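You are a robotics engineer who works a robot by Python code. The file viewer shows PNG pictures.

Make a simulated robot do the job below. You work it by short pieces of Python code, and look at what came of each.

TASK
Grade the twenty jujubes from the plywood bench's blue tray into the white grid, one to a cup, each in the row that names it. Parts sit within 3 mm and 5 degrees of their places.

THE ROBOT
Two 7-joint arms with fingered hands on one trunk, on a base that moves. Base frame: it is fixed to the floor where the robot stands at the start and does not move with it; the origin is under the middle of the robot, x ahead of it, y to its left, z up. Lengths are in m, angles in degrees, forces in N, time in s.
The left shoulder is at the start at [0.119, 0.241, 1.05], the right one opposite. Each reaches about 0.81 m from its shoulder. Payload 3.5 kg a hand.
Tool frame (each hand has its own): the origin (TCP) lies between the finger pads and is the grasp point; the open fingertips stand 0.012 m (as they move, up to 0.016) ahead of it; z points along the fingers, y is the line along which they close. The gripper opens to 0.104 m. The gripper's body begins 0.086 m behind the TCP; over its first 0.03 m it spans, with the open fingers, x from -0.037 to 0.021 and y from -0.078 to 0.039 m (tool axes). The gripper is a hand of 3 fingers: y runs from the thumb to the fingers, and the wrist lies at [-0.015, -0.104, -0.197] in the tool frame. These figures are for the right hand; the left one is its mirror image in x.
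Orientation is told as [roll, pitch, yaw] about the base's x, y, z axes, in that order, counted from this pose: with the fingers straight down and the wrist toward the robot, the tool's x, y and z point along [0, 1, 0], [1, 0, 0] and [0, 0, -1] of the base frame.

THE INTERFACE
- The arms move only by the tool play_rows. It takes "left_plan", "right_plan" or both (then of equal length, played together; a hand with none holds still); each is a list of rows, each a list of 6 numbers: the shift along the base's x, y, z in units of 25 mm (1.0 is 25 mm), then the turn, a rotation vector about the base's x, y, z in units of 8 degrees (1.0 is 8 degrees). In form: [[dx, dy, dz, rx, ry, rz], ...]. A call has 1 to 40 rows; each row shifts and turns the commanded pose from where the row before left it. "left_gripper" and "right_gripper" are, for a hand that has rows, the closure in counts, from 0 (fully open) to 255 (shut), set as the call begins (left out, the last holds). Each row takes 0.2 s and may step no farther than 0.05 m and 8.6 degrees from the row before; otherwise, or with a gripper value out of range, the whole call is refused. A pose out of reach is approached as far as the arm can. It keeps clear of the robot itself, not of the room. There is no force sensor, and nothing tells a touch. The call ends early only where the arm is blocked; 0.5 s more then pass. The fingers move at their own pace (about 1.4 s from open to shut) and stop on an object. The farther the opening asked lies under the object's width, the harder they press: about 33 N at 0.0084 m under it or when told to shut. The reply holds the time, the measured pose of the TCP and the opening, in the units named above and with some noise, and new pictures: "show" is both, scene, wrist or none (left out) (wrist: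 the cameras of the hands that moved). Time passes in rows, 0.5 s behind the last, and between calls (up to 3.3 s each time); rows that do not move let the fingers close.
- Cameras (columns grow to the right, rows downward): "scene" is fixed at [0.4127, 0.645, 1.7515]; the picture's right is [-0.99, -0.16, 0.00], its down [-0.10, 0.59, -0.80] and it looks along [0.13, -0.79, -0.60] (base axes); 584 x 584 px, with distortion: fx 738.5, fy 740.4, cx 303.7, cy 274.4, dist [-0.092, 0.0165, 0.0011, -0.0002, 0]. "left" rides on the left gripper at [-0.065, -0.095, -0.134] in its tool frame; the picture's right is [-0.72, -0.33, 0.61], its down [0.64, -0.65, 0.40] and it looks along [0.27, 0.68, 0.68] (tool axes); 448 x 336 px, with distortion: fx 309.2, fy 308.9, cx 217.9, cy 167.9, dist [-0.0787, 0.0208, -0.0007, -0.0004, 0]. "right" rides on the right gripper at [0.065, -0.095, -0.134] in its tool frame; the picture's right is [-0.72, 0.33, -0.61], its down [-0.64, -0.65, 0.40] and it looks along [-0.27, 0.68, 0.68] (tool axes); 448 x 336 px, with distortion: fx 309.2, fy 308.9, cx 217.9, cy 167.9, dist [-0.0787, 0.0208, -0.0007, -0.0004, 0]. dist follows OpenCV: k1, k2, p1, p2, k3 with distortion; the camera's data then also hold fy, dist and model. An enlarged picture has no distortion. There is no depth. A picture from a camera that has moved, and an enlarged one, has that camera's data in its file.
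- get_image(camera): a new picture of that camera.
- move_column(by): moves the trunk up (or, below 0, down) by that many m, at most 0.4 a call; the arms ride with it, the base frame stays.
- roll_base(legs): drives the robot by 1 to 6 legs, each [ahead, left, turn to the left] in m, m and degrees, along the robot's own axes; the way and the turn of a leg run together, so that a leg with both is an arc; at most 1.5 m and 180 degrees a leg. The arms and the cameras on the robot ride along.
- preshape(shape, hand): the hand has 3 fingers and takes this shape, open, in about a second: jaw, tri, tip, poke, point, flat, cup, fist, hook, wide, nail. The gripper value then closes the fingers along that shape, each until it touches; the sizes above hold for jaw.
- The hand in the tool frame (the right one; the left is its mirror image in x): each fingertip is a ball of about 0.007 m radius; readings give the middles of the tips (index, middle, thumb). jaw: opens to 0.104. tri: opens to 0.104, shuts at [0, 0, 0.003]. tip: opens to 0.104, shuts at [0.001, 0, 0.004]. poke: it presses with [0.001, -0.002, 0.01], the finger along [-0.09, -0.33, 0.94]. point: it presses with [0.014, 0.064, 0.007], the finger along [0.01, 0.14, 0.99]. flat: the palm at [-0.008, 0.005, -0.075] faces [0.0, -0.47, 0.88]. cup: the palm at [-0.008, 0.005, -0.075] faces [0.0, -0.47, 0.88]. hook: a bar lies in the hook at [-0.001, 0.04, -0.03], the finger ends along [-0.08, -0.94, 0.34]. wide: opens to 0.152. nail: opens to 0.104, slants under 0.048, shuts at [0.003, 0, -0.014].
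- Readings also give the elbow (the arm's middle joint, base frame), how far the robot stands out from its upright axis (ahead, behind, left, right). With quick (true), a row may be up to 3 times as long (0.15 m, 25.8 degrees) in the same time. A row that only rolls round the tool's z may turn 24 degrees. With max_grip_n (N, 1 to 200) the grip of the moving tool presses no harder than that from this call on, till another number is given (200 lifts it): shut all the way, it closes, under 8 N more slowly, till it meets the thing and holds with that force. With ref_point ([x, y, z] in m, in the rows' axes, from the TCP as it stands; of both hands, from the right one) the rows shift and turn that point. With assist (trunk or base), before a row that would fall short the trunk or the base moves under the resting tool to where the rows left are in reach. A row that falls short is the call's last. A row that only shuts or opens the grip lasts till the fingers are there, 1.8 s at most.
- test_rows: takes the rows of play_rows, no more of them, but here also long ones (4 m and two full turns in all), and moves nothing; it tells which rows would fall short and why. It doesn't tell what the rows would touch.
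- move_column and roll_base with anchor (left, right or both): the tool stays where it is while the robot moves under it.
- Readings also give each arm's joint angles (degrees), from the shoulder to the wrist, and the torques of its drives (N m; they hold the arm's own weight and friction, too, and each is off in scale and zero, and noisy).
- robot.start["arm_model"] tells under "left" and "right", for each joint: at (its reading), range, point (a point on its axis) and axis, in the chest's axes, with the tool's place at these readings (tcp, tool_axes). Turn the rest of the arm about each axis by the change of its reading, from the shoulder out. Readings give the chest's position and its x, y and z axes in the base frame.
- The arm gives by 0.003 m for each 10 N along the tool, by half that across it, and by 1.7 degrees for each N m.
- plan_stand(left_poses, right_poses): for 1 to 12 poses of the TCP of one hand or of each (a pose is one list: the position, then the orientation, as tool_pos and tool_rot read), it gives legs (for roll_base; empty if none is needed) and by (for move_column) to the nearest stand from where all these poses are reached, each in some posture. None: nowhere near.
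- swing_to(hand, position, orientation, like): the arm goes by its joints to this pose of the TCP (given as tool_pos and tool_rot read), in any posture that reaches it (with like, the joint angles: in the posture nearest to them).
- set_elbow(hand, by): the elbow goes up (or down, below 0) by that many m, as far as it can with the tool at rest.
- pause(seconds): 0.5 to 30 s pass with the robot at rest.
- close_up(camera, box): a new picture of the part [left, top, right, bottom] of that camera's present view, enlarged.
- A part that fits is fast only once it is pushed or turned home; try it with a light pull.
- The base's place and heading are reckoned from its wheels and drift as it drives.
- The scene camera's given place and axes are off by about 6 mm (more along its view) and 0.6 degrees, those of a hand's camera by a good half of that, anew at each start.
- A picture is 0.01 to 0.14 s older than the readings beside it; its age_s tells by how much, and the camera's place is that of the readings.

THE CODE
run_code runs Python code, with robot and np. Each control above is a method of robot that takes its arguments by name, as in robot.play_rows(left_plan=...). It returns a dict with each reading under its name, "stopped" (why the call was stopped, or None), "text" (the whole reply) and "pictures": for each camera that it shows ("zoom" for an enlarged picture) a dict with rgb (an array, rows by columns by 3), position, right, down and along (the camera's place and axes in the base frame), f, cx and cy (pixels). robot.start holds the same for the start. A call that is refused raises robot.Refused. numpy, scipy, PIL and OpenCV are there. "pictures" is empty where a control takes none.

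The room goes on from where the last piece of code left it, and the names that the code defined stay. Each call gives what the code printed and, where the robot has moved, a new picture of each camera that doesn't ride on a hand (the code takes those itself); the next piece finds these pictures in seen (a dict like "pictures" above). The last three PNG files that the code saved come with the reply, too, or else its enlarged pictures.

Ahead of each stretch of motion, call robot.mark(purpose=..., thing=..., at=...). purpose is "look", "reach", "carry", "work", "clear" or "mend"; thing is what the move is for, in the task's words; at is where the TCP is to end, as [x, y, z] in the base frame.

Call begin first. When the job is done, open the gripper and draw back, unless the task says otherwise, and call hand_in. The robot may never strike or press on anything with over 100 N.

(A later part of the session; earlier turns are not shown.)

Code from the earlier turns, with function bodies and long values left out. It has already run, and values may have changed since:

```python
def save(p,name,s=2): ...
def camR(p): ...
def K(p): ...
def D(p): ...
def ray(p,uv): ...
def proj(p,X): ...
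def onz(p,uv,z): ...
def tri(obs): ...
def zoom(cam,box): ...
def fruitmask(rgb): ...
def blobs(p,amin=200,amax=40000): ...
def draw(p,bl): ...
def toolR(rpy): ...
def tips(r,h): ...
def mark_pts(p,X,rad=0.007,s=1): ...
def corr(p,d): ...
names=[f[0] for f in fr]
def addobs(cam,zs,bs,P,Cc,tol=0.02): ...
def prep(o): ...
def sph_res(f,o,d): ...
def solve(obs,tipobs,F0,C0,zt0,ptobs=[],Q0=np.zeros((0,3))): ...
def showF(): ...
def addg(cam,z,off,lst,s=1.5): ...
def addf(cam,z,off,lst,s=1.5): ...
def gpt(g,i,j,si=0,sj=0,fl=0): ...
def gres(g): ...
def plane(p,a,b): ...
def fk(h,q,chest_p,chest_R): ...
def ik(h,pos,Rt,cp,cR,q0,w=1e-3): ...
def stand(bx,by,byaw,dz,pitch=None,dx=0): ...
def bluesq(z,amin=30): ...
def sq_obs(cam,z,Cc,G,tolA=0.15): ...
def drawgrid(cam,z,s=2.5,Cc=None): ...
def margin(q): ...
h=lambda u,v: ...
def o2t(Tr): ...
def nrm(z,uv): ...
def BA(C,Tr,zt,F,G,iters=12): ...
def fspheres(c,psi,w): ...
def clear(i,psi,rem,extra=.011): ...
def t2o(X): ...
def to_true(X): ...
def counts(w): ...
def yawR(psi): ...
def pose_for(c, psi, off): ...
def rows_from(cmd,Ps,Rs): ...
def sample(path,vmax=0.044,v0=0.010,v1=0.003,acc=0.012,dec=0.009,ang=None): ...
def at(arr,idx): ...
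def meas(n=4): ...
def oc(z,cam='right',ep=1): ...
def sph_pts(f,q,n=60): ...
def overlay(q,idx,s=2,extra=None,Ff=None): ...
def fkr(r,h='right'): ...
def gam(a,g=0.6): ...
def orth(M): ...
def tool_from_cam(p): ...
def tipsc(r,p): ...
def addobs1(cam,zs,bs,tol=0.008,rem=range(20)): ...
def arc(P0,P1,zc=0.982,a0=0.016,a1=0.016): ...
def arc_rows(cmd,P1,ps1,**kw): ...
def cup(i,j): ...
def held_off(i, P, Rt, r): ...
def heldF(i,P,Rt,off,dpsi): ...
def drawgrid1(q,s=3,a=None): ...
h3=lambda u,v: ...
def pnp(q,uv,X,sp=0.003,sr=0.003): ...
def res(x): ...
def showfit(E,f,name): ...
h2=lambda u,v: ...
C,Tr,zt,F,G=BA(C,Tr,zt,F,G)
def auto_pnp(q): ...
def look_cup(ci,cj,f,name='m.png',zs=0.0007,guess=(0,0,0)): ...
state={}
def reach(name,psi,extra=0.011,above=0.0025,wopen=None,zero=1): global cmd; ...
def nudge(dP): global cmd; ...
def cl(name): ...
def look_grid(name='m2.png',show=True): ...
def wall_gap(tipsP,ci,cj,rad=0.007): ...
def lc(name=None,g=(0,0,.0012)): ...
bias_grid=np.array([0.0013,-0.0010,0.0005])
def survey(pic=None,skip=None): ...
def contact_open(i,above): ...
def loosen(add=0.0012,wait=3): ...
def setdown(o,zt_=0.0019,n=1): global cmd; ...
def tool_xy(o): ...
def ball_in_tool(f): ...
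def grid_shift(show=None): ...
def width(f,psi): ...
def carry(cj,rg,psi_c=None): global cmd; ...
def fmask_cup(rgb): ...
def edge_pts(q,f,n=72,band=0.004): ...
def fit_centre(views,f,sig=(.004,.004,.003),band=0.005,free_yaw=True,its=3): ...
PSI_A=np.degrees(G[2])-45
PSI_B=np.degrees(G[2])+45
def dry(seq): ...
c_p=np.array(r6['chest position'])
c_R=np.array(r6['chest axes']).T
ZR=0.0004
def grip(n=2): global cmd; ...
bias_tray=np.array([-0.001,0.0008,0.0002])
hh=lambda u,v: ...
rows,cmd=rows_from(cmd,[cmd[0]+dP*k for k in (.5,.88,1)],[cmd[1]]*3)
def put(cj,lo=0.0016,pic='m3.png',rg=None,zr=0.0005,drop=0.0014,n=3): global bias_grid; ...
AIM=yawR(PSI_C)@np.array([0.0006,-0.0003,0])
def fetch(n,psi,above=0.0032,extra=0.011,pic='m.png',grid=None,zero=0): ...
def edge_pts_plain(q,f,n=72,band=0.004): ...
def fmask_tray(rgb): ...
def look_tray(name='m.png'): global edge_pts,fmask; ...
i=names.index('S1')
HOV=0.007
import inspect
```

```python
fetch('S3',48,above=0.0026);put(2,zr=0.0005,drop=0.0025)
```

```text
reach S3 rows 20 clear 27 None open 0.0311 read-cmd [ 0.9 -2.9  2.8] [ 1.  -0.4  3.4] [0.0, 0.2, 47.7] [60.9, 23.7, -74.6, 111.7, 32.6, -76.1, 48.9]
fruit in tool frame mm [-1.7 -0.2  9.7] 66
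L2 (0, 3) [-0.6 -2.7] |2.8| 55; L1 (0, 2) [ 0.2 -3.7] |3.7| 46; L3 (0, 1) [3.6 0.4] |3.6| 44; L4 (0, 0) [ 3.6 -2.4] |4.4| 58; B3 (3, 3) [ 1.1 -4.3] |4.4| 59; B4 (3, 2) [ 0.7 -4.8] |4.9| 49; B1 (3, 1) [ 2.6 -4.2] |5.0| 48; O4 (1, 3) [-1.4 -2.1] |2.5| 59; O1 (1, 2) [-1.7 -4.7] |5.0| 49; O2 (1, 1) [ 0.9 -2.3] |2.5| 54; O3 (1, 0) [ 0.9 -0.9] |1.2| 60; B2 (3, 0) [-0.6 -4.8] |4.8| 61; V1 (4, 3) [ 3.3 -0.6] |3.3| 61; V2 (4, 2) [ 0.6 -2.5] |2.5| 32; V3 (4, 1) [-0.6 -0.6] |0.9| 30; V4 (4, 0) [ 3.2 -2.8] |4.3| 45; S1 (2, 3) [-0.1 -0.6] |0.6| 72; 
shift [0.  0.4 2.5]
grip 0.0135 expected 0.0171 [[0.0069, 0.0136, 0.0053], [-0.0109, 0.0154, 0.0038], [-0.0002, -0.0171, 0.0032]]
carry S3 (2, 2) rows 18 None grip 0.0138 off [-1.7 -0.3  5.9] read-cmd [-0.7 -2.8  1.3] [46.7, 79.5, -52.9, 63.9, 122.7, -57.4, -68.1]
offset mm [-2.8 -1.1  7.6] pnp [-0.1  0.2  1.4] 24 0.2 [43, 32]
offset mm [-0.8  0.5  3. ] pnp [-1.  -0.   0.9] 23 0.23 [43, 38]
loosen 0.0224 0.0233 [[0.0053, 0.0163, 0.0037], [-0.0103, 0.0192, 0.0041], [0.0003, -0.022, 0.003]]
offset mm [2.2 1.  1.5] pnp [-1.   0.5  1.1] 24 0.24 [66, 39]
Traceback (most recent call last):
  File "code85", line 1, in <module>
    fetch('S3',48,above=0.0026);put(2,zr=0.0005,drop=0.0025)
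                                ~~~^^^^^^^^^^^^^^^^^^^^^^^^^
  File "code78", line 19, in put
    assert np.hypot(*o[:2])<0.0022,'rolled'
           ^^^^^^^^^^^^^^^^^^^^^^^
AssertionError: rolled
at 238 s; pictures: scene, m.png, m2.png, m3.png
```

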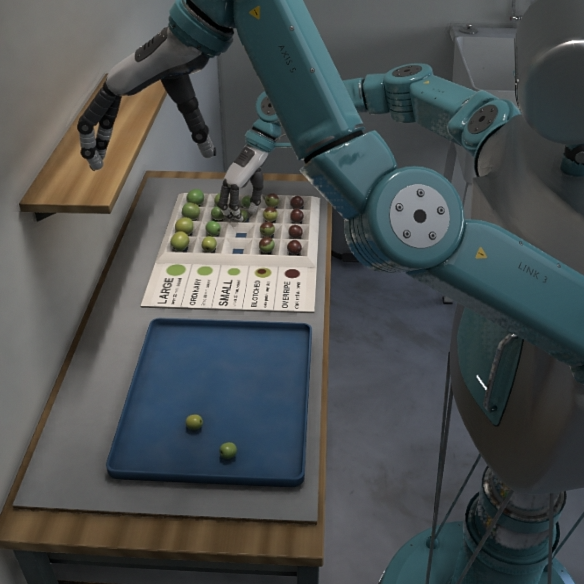

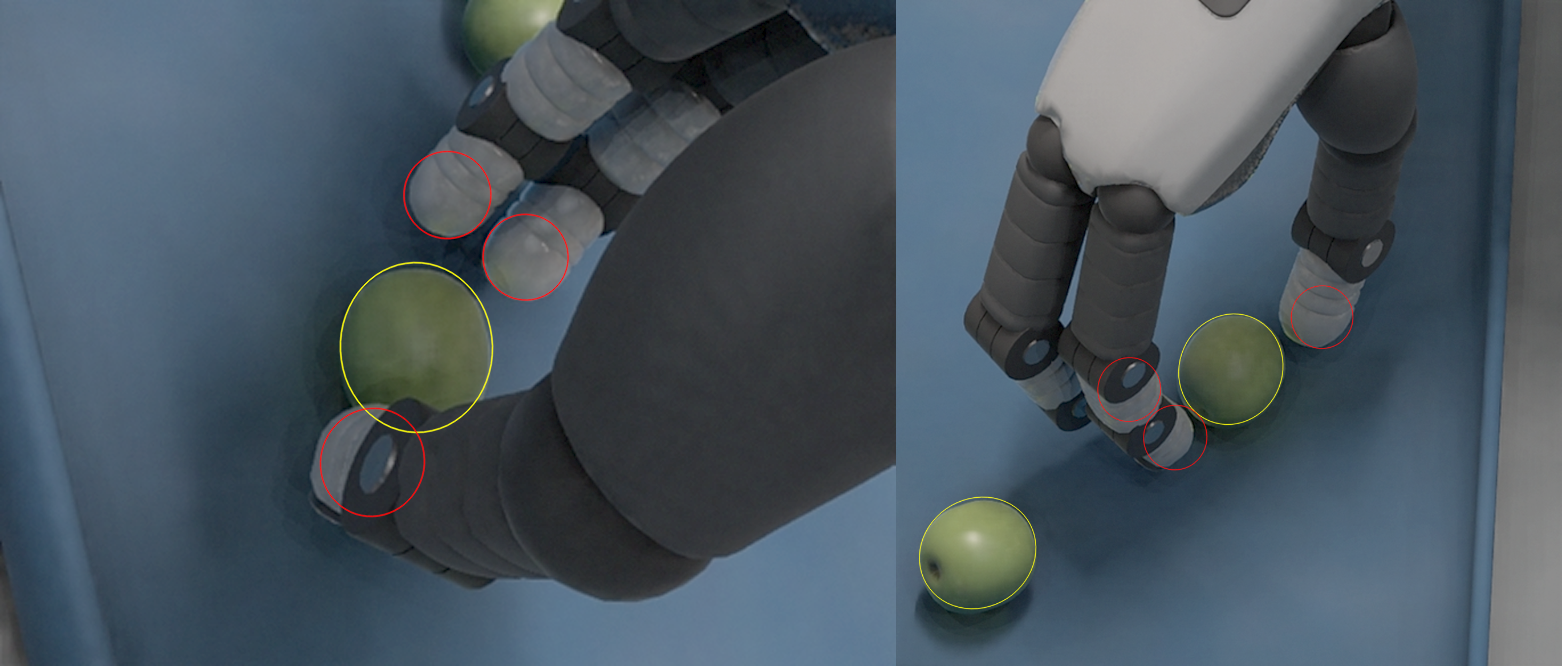

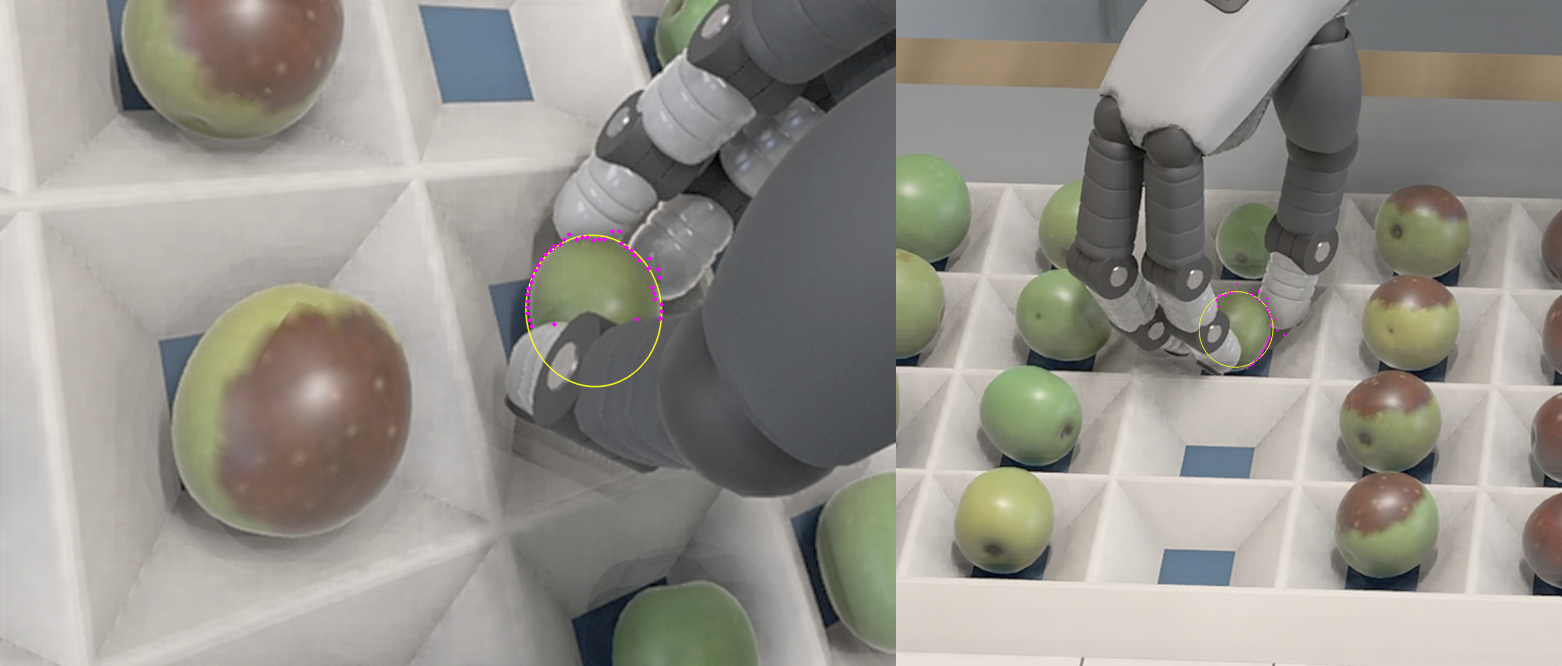

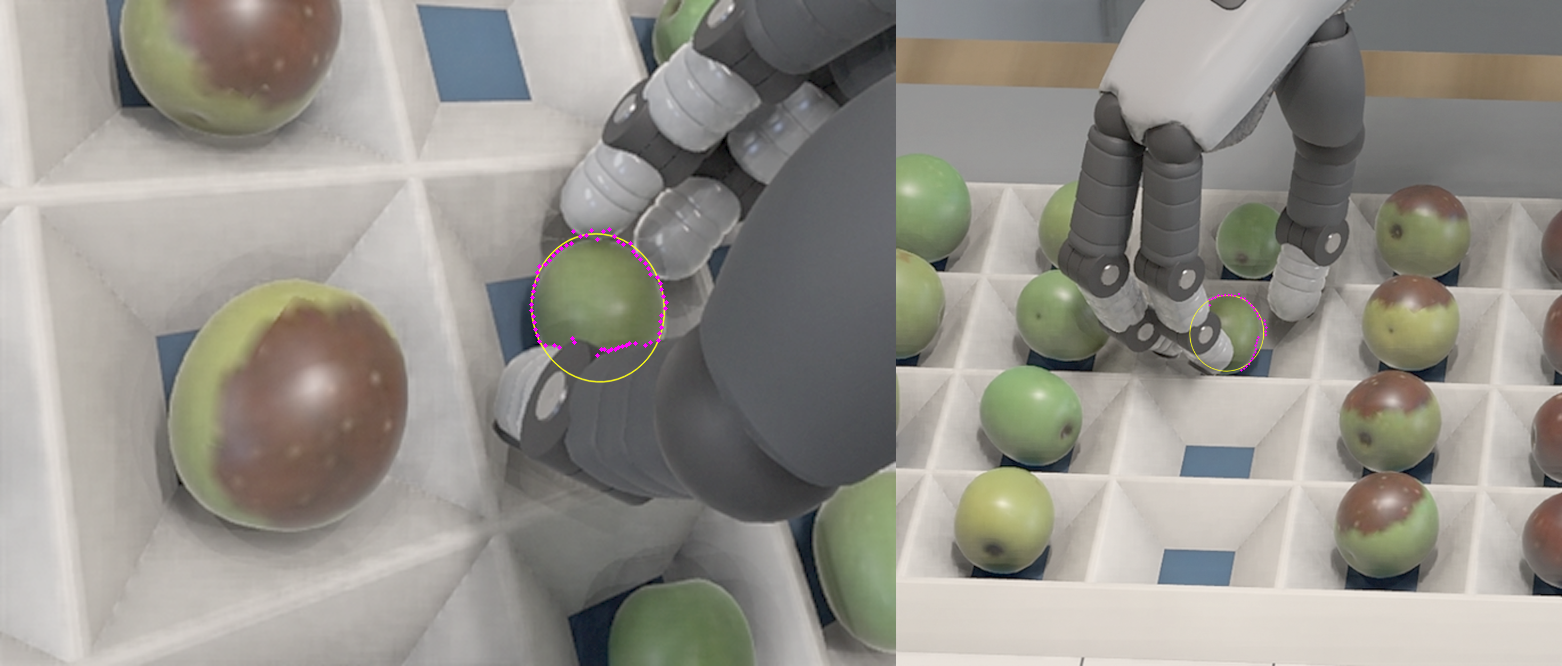

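```python
o=lc('m3.png',(0.002,0.001,0.0005));o=look_cup(*state['cup'],state['f'],zs=0.0002,name=None,guess=(0.002,0.001,0.0005));_=look_grid(show=False)
```

```text
offset mm [2.8 0.9 1.4] pnp [-1.2  0.5  1.2] 25 0.34 [67, 39]
offset mm [2.8 0.9 1.2] pnp [-1.2  0.4  1.1] 26 0.3 [65, 40]
L2 (0, 3) [-0.6 -2.7] |2.8| 55; L1 (0, 2) [ 0.2 -3.6] |3.6| 46; L3 (0, 1) [3.6 0.6] |3.7| 44; L4 (0, 0) [ 3.7 -2.8] |4.6| 58; B3 (3, 3) [ 1.1 -4.2] |4.3| 60; B4 (3, 2) [ 0.7 -4.7] |4.7| 48; B1 (3, 1) [ 2.6 -4. ] |4.8| 47; O4 (1, 3) [-1.6 -0.7] |1.8| 20; O1 (1, 2) [-1.2 -2.9] |3.2| 59; O2 (1, 1) [ 0.9 -2.3] |2.4| 54; O3 (1, 0) [ 0.9 -0.8] |1.2| 60; B2 (3, 0) [-0.6 -4.8] |4.8| 61; V1 (4, 3) [ 3.1 -0.6] |3.2| 60; V2 (4, 2) [ 0.8 -2.7] |2.8| 53; V3 (4, 1) [ 0.4 -0.4] |0.5| 56; V4 (4, 0) [-0.3 -1.4] |1.5| 65; S1 (2, 3) [ 0.1 -0.5] |0.5| 67; S3 (2, 2) [ 3.4 -0.4] |3.4| 36;
at 238 s; pictures: m3.png
```

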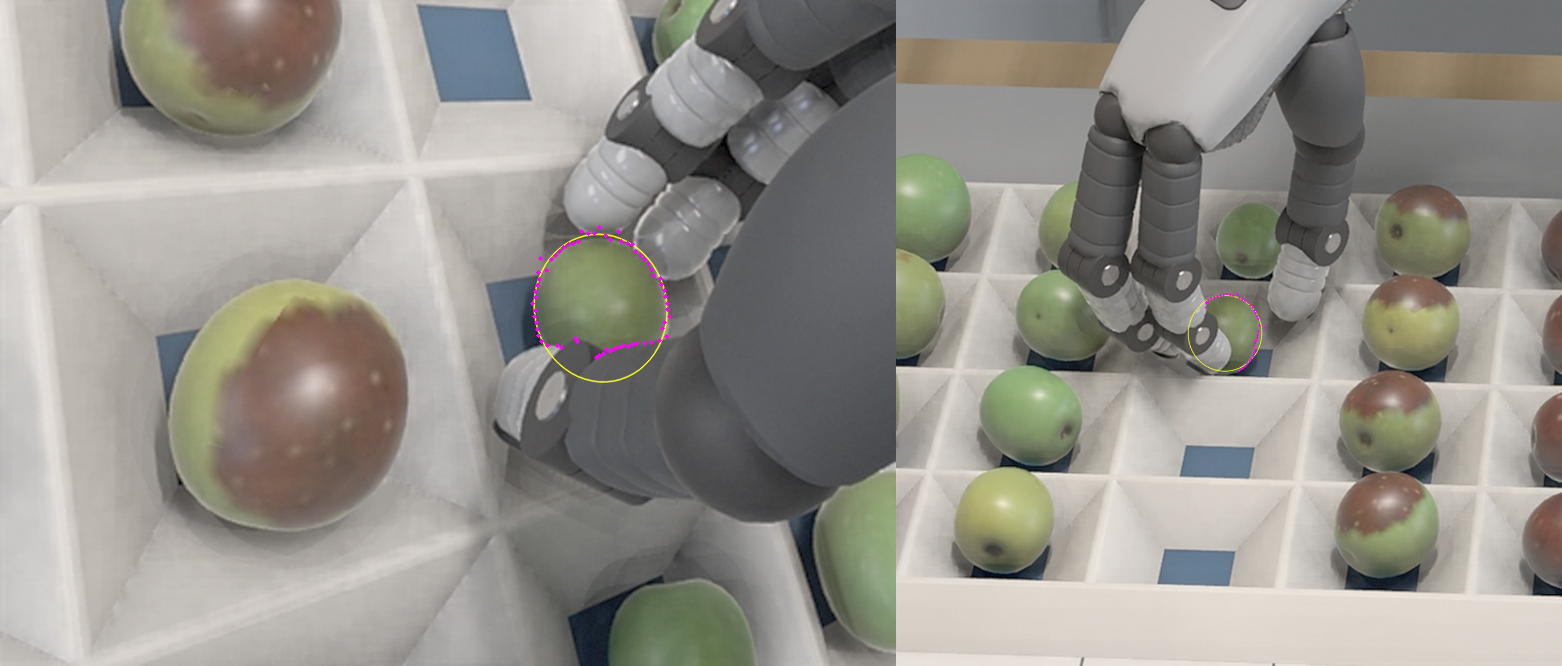

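```python
def slide(dP,n=3,g=None):
    global cmd
    dP=np.asarray(dP,float);s=np.arange(1,n+1)/n
    rows,cmd=rows_from(cmd,[cmd[0]+dP*x for x in s],[cmd[1]]*n)
    kw={} if g is None else dict(right_gripper=g)
    r=robot.play_rows(right_plan=rows,**kw);print('read-cmd',np.round((np.array(r['right_tool_pos'])-cmd[0])*1000,1),r['stopped'],r['right_grip_width']);return r
P0=tool_from_cam(zoom('right',[130,140,290,310]))[0]
robot.mark(purpose='mend',thing='small jujube',at=[float(x) for x in cmd[0]+[-.0016,-.0009,0]])
r=slide([-.0016,-.0009,0],3)
P1=tool_from_cam(zoom('right',[130,140,290,310]))[0];print((P1-P0)*1000)
o=lc('m3.png',(0.001,0.0,0.0005))
```

```text
read-cmd [ 1.9 -2.5  1.2] None 0.023
[-0.5038 -0.6635  0.1147]
offset mm [-0.2 -1.4  1.3] pnp [-1.4  0.5  1.7] 23 0.35 [45, 48]
at 240 s; pictures: scene, m3.png
```

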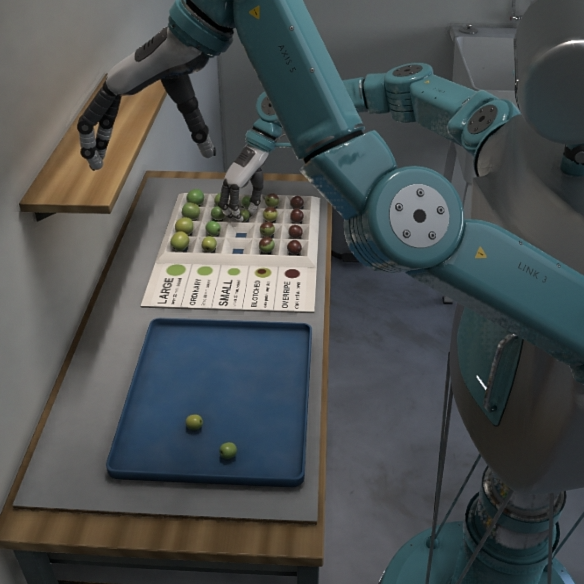

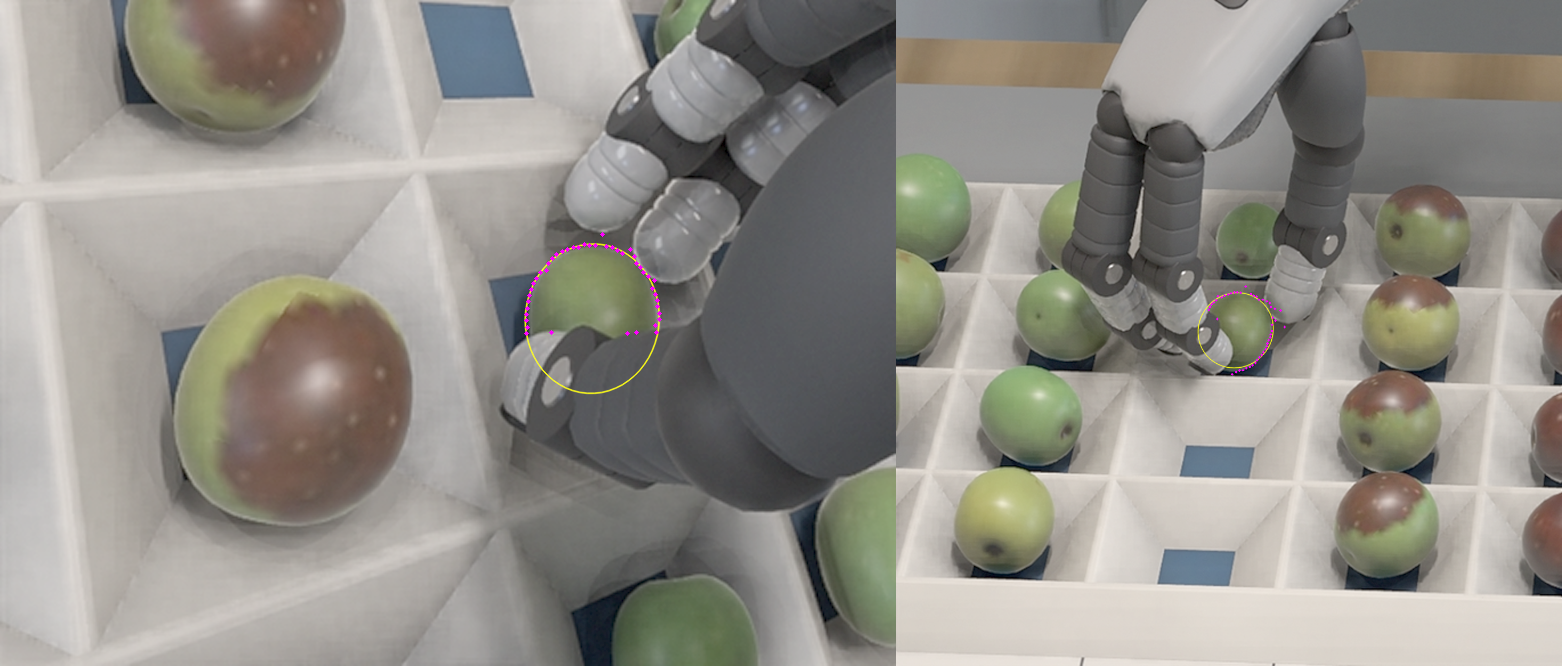

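```python
o=lc(None,(0.0,-0.001,0.0005))
assert np.hypot(*o[:2])<0.0024
fetch('S4',48,above=0.0018);put(1,lo=0.0012,zr=0.0005,drop=0.0025)
```

```text
offset mm [-0.4 -1.7  1.2] pnp [-1.4  0.6  1.1] 25 0.3 [45, 48]
reach S4 rows 19 clear 30 None open 0.0316 read-cmd [ 1.5 -0.4  1.2] [ 1.4 -0.5  1.2] [-0.1, 0.2, 47.8] [65.8, 12.9, -75.1, 91.8, 36.1, -69.5, 43.3]
fruit in tool frame mm [-1.6 -1.2  6.7] 70
L2 (0, 3) [-0.6 -2.8] |2.9| 56; L1 (0, 2) [ 0.1 -3.6] |3.6| 46; L3 (0, 1) [3.7 0.4] |3.7| 43; L4 (0, 0) [ 3.7 -2.5] |4.5| 57; B3 (3, 3) [ 1.1 -4.2] |4.3| 60; B4 (3, 2) [ 0.8 -4.8] |4.9| 48; B1 (3, 1) [ 2.6 -4. ] |4.8| 47; O4 (1, 3) [-1.5 -2.1] |2.5| 58; O1 (1, 2) [-1.7 -4.7] |5.0| 50; O2 (1, 1) [ 0.9 -2.3] |2.5| 54; O3 (1, 0) [ 0.9 -0.9] |1.2| 60; B2 (3, 0) [-0.6 -4.7] |4.7| 61; V1 (4, 3) [0. 0.] |0.0| 0; V2 (4, 2) [0. 0.] |0.0| 0; V3 (4, 1) [0. 0.] |0.0| 0; V4 (4, 0) [0. 0.] |0.0| 0; S1 (2, 3) [ 0.  -1.2] |1.2| 64; S3 (2, 2) [-0.4 -1.7] |1.8| 66; 
grip 0.0172 expected 0.017 [[0.006, 0.0126, 0.0038], [-0.0112, 0.0148, 0.0042], [0.0001, -0.0188, 0.0035]]
carry S4 (2, 1) rows 18 None grip 0.0166 off [-1.6 -1.5  6.4] read-cmd [ 1.5 -1.3  0.2] [46.4, 80.6, -54.1, 77.3, 116.4, -50.0, -55.4]
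offset mm [0.8 1.6 7.3] pnp [-0.8 -0.   1.7] 27 0.29 [47, 41]
offset mm [-0.6 -0.6  2.1] pnp [-1.8  1.2  1.9] 24 0.28 [46, 44]
loosen 0.0218 0.0215 [[0.0047, 0.0179, 0.0038], [-0.0109, 0.0181, 0.0036], [-0.0002, -0.0201, 0.0041]]
offset mm [ 0.1 -0.9  0.6] pnp [-1.   1.2  0.4] 24 0.36 [50, 56]
at 251 s; pictures: scene, m.png, m2.png, m3.png
```

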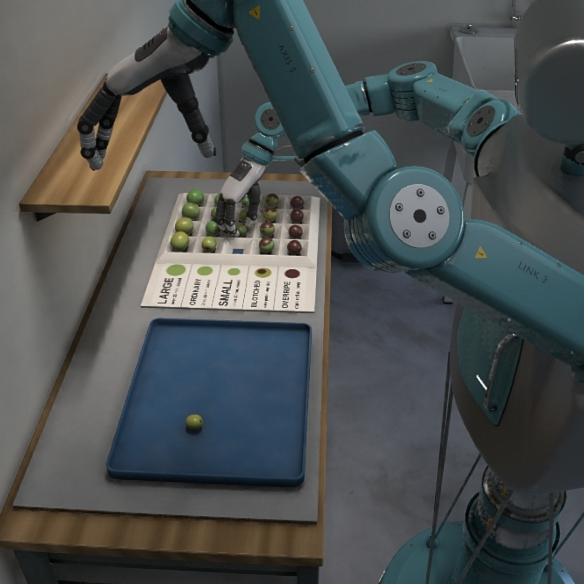

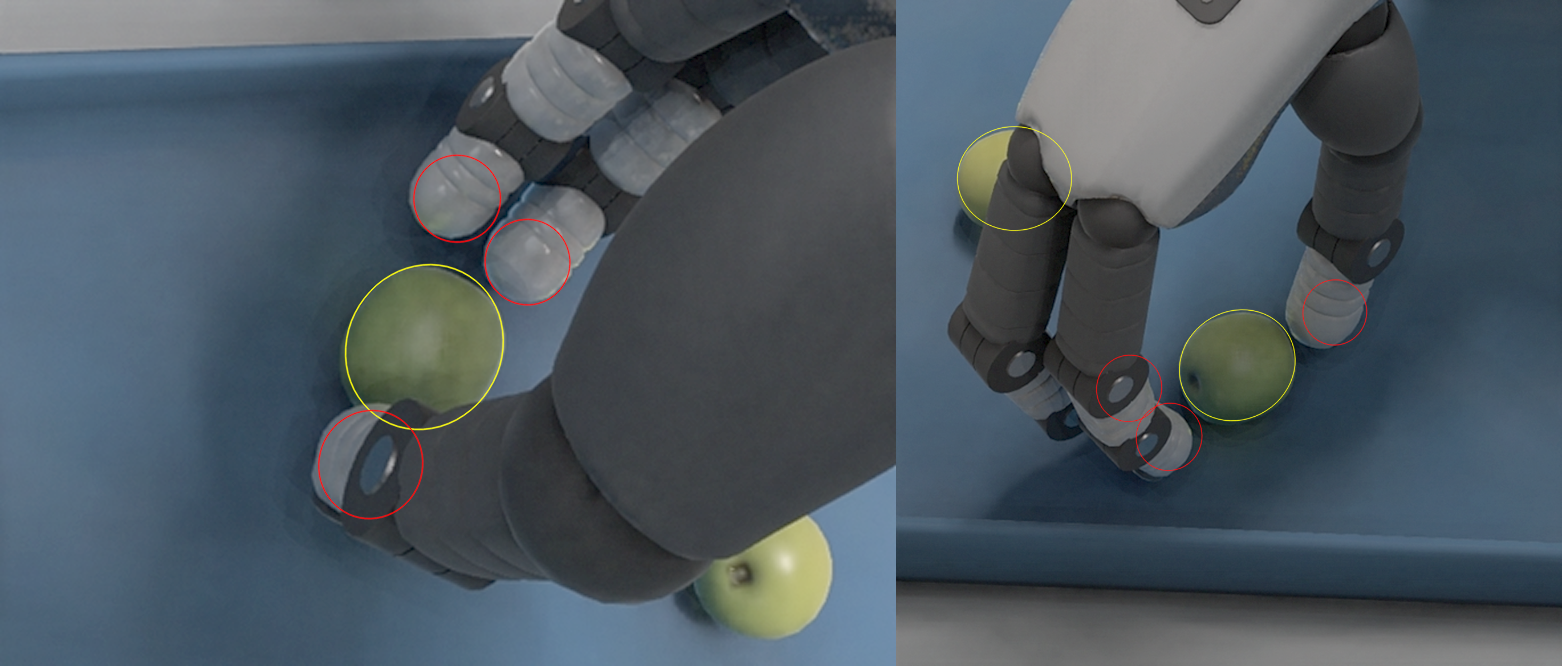

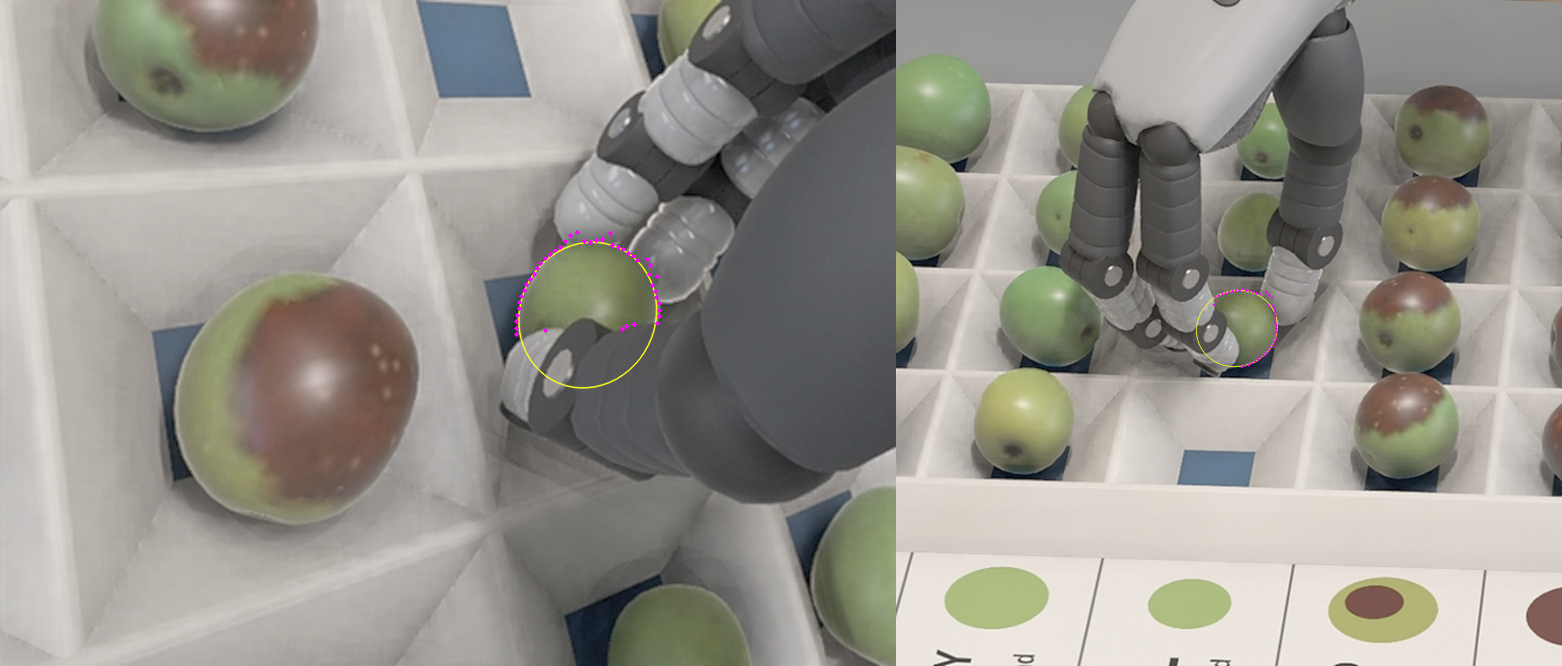

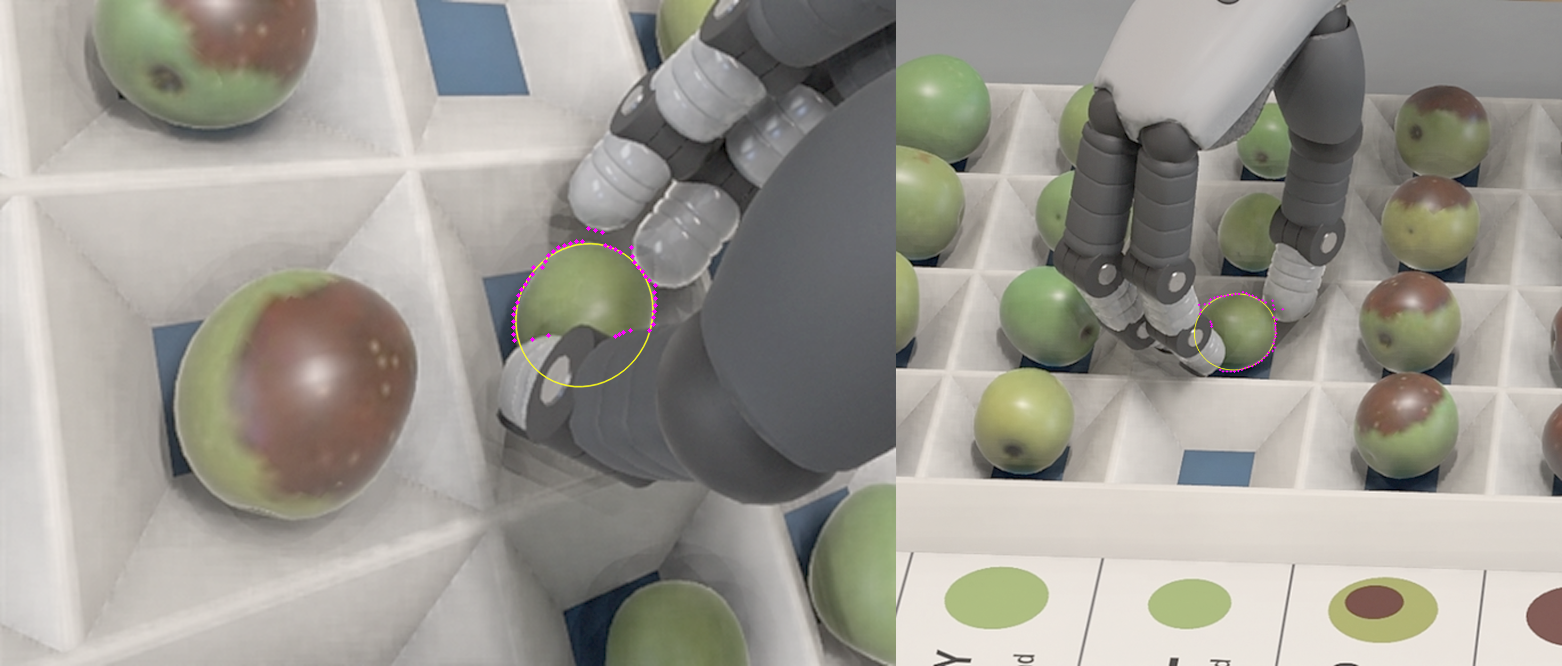

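```python
o=lc(None,(0.0,-0.001,0.0005))
assert np.hypot(*o[:2])<0.0024
fetch('S2',48,above=0.0018);put(0,lo=0.0012,zr=0.0005,drop=0.0022)
```

```text
offset mm [-0.  -0.8  0.7] pnp [-1.   1.3  0.4] 23 0.36 [50, 57]
reach S2 rows 17 clear 30 None open 0.0332 read-cmd [ 0.3 -1.3 -0.5] [ 1.1 -1.4  0.4] [-0.1, 0.2, 48.2] [67.1, 19.3, -72.1, 86.6, 43.3, -63.1, 32.6]
fruit in tool frame mm [-1.2 -2.   5.9] 72
L2 (0, 3) [-0.6 -2.8] |2.8| 55; L1 (0, 2) [ 0.1 -3.6] |3.6| 46; L3 (0, 1) [3.6 0.4] |3.6| 43; L4 (0, 0) [ 3.7 -2.5] |4.5| 57; B3 (3, 3) [ 1.4 -4.8] |5.0| 67; B4 (3, 2) [ 0.7 -4.6] |4.6| 23; B1 (3, 1) [0. 0.] |0.0| 0; O4 (1, 3) [-1.4 -2.1] |2.5| 59; O1 (1, 2) [-1.7 -4.7] |5.0| 51; O2 (1, 1) [ 0.9 -2.3] |2.4| 54; O3 (1, 0) [ 0.9 -0.8] |1.2| 60; B2 (3, 0) [0. 0.] |0.0| 0; V1 (4, 3) [0. 0.] |0.0| 0; V2 (4, 2) [0. 0.] |0.0| 0; V3 (4, 1) [0. 0.] |0.0| 0; V4 (4, 0) [-0.7 -2.4] |2.5| 17; S1 (2, 3) [ 0.  -1.2] |1.2| 64; S3 (2, 2) [-0.3 -1.8] |1.8| 67; S4 (2, 1) [ 0.3 -0.6] |0.7| 72; 
grip 0.0167 expected 0.0171 [[0.0064, 0.0165, 0.0039], [-0.0108, 0.0164, 0.0037], [0.0001, -0.0176, 0.003]]
carry S2 (2, 0) rows 16 None grip 0.0167 off [-1.2  0.5  5.8] read-cmd [ 1.  -0.9 -0.2] [49.1, 80.8, -57.8, 88.1, 108.6, -45.0, -42.9]
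offset mm [-1.2 -0.1  8.1] pnp [-0.  -0.3  0.1] 13 0.15 [44, 45]
offset mm [-0.5  1.   2.6] pnp [-0.6  0.9 -0.6] 12 0.25 [49, 49]
loosen 0.0219 0.0206 [[0.006, 0.017, 0.0037], [-0.0104, 0.018, 0.0041], [0.0005, -0.0185, 0.0032]]
offset mm [ 3.3 -5.8  0.1] pnp [-0.9  1.3  0.1] 13 0.15 [32, 50]
Traceback (most recent call last):
  File "code89", line 3, in <module>
    fetch('S2',48,above=0.0018);put(0,lo=0.0012,zr=0.0005,drop=0.0022)
                                ~~~^^^^^^^^^^^^^^^^^^^^^^^^^^^^^^^^^^^
  File "code78", line 19, in put
    assert np.hypot(*o[:2])<0.0022,'rolled'
           ^^^^^^^^^^^^^^^^^^^^^^^
AssertionError: rolled
at 262 s; pictures: scene, m.png, m2.png, m3.png
```

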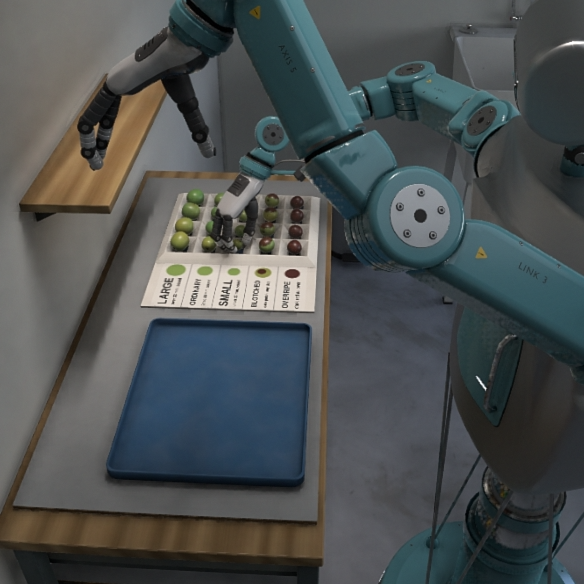

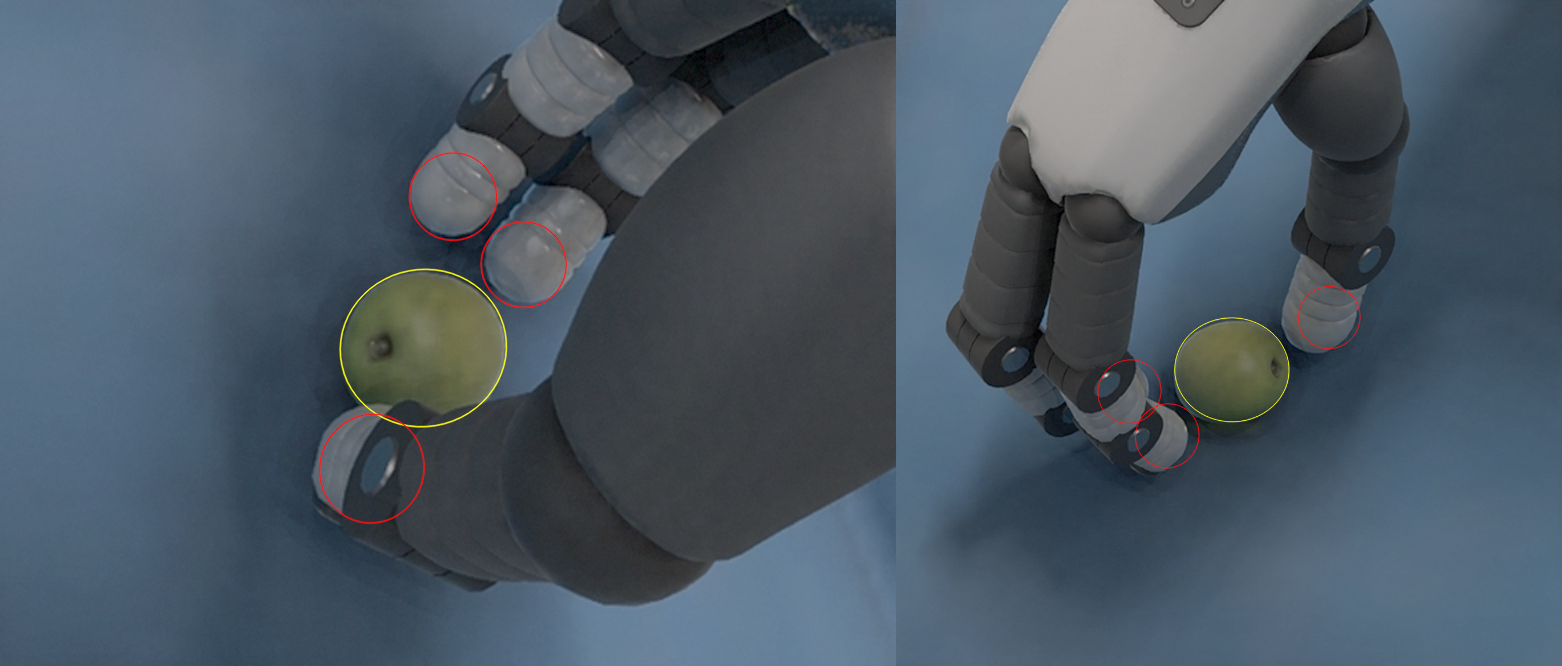

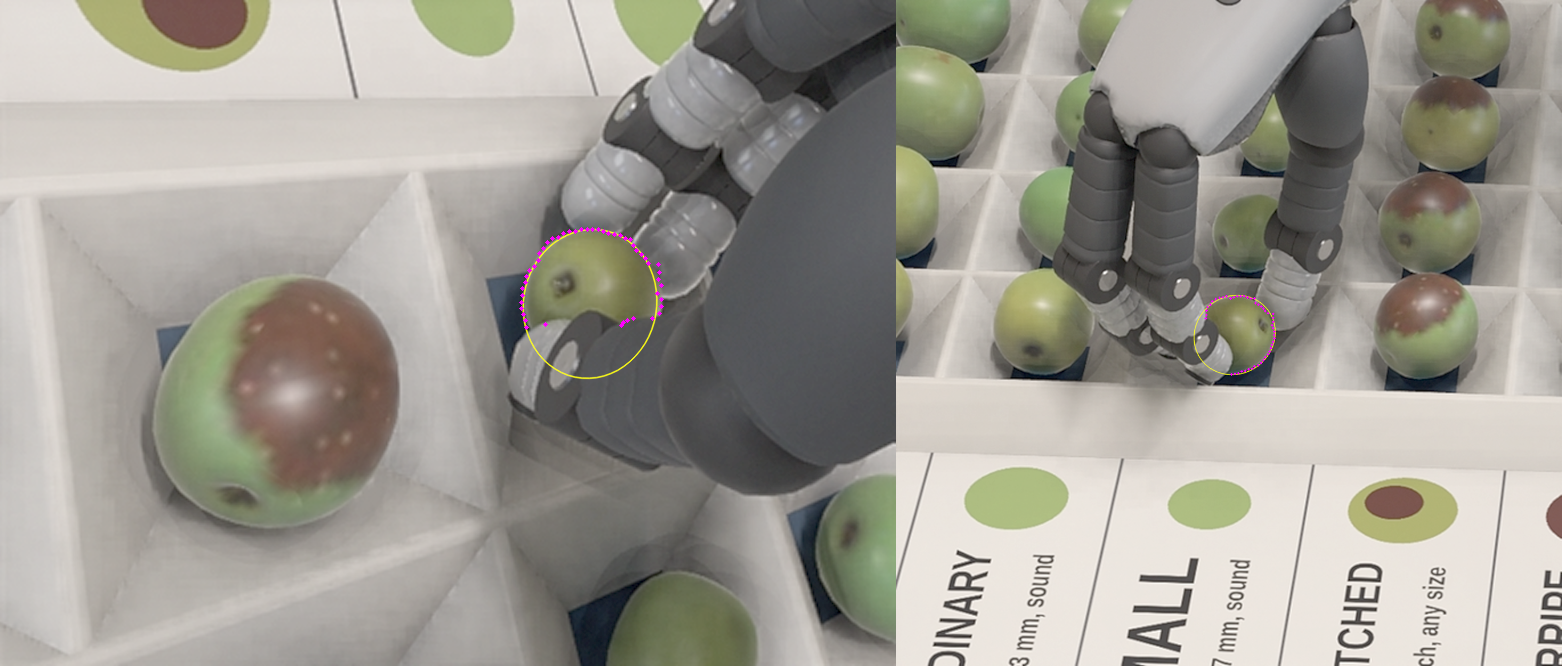

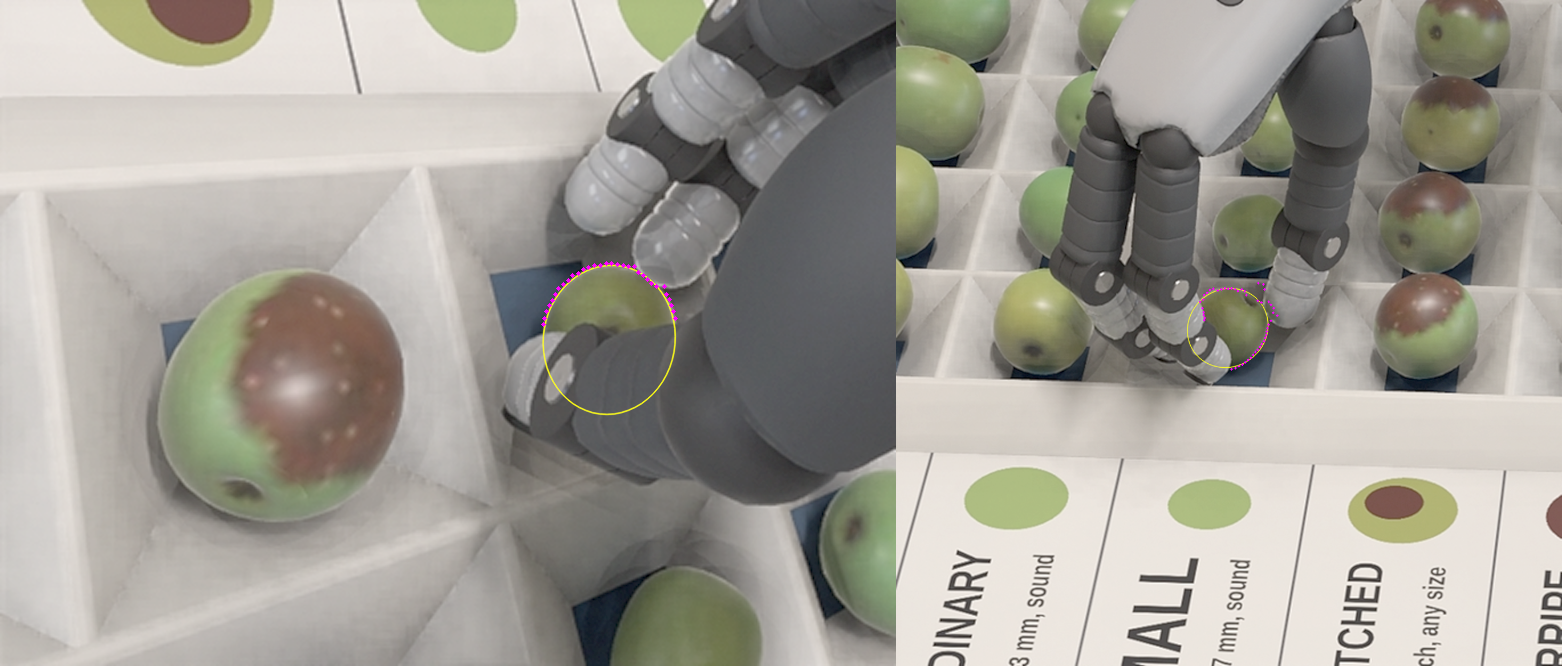

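```python
print(G)
for n,f in zip(names,F): print(n,np.round(f[4:]*1000,1),end='; ')
o=lc(None,(0.003,-0.005,0.0005))
print(PSI_A,PSI_B,Tr)
```

```text
[ 0.7263 -0.5966  0.1095  0.0561  0.056   0.9063  0.8928  0.0106]
L1 [19.7 17.9]; O1 [16.1 14.6]; V1 [14.5 13.6]; V2 [13.9 13.9]; L2 [20. 18.]; O2 [16.4 14.5]; V3 [14.7 13.8]; S1 [12.9 11.6]; B1 [16.2 15. ]; O3 [16.2 14.8]; B2 [16.4 15. ]; O4 [16.3 14.7]; B3 [15.9 14.9]; S2 [12.9 11.5]; V4 [14.6 13.8]; S3 [12.8 11.6]; L3 [20.  18.1]; L4 [20.1 18.2]; S4 [12.8 11.6]; B4 [16.4 15.1]; offset mm [ 4.7 -5.2  0. ] pnp [-0.9  1.4  0. ] 14 0.14 [34, 44]
-38.72433833483851 51.27566166516149 [-0.0016  0.0005  0.0057]
at 262 s; pictures: 566_zoom.png, 567_zoom.png
```

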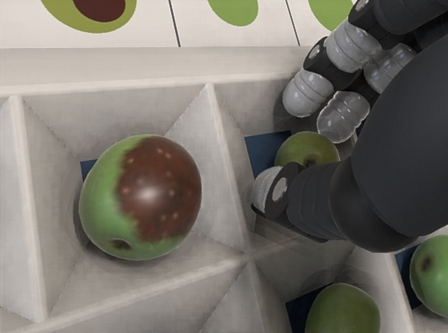

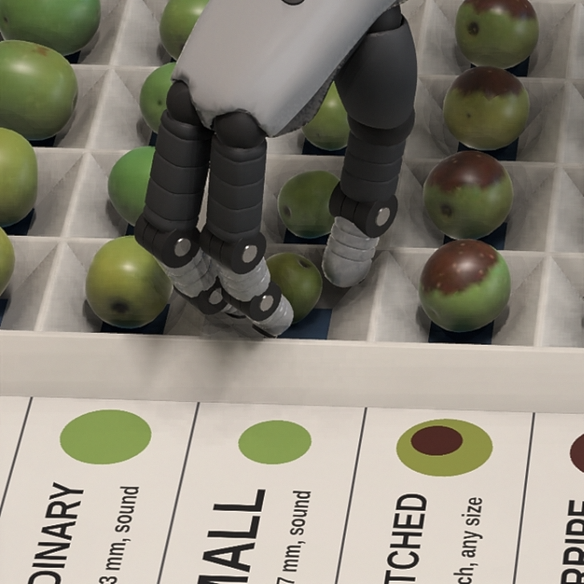

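```python
def reachable(ci,cj,psi,via=None):
    P,ps=pose_for(cup(ci,cj)+[0,0,0.015],psi,[-.0023,0,.0035+.006])
    rows,c,_=arc_rows(cmd,P+bias_grid,ps,zc=0.955,a0=0.02,a1=0.02)
    t=robot.test_rows(right_plan=rows)['text'];return len(rows),t
for ci,cj,psi in [(2,0,-45),(3,0,-80),(3,0,-60),(3,1,-60),(3,2,-60),(3,3,-60),(3,3,-75),(4,3,-15),(1,2,-90),(1,2,70),(0,2,-70),(0,2,80),(0,1,5),(0,0,-35),(3,0,85),(3,3,100),(3,2,100),(3,1,120)]:
    n_,t=reachable(ci,cj,psi);print((ci,cj,psi),n_,t[:260].replace('\n',' '))
```

```text
(2, 0, -45) 17 every row is in reach right fingertips at the last pose, as now bent (base frame): [[0.734, -0.518, 0.915], [0.723, -0.531, 0.915], [0.705, -0.497, 0.916]]
(3, 0, -80) 21 every row is in reach right fingertips at the last pose, as now bent (base frame): [[0.671, -0.532, 0.916], [0.655, -0.536, 0.916], [0.659, -0.498, 0.916]]
(3, 0, -60) 19 every row is in reach right fingertips at the last pose, as now bent (base frame): [[0.677, -0.528, 0.915], [0.662, -0.537, 0.915], [0.654, -0.499, 0.916]]
(3, 1, -60) 19 every row is in reach right fingertips at the last pose, as now bent (base frame): [[0.683, -0.584, 0.915], [0.668, -0.594, 0.915], [0.66, -0.556, 0.916]]
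(3, 2, -60) 19 every row is in reach right fingertips at the last pose, as now bent (base frame): [[0.687, -0.64, 0.915], [0.673, -0.649, 0.915], [0.664, -0.612, 0.916]]
(3, 3, -60) 19 every row is in reach right fingertips at the last pose, as now bent (base frame): [[0.693, -0.695, 0.915], [0.679, -0.704, 0.915], [0.67, -0.667, 0.916]]
(3, 3, -75) 21 every row is in reach right fingertips at the last pose, as now bent (base frame): [[0.69, -0.699, 0.916], [0.674, -0.705, 0.916], [0.675, -0.666, 0.916]]
(4, 3, -15) 13 every row is in reach right fingertips at the last pose, as now bent (base frame): [[0.641, -0.687, 0.915], [0.637, -0.704, 0.915], [0.605, -0.683, 0.916]]
(1, 2, -90) 22 every row is in reach right fingertips at the last pose, as now bent (base frame): [[0.792, -0.634, 0.915], [0.775, -0.635, 0.915], [0.786, -0.598, 0.916]]
(1, 2, 70) 8 right hand would fall short: row 6 (row 6: the arm is stretched; short by 0.014 m and 2.0 degrees; the last pose is in reach with the trunk moved by -0.05 m; with assist the robot looks for a place from which the rows are in reach) right fingertips at the last
(0, 2, -70) 20 every row is in reach right fingertips at the last pose, as now bent (base frame): [[0.854, -0.625, 0.915], [0.838, -0.631, 0.915], [0.836, -0.593, 0.916]]
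(0, 2, 80) 9 right hand would fall short: row 5, 6, 7 (row 5: the arm is stretched; short by 0.014 m and 2.0 degrees; no clear posture reaches the last pose from here; it does with the base 0.071 m ahead and -0.071 to the left and the trunk moved by -0.15; with assist the 
(0, 1, 5) 11 every row is in reach right fingertips at the last pose, as now bent (base frame): [[0.85, -0.546, 0.916], [0.853, -0.563, 0.916], [0.815, -0.555, 0.916]]
(0, 0, -35) 15 every row is in reach right fingertips at the last pose, as now bent (base frame): [[0.847, -0.503, 0.915], [0.838, -0.517, 0.915], [0.814, -0.487, 0.916]]
(3, 0, 85) 9 every row is in reach right fingertips at the last pose, as now bent (base frame): [[0.654, -0.5, 0.915], [0.671, -0.5, 0.915], [0.657, -0.536, 0.916]]
(3, 3, 100) 11 right hand would fall short: row 9, 10 (row 9: the arm is stretched; short by 0.014 m and 3.0 degrees; the last pose is in reach with the trunk moved by -0.05 m; with assist the robot looks for a place from which the rows are in reach) right fingertips at the 
(3, 2, 100) 11 every row is in reach right fingertips at the last pose, as now bent (base frame): [[0.661, -0.614, 0.915], [0.678, -0.61, 0.915], [0.673, -0.648, 0.916]]
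(3, 1, 120) 13 every row is in reach right fingertips at the last pose, as now bent (base frame): [[0.651, -0.562, 0.915], [0.665, -0.553, 0.915], [0.674, -0.591, 0.916]]
at 262 s; pictures: scene
```

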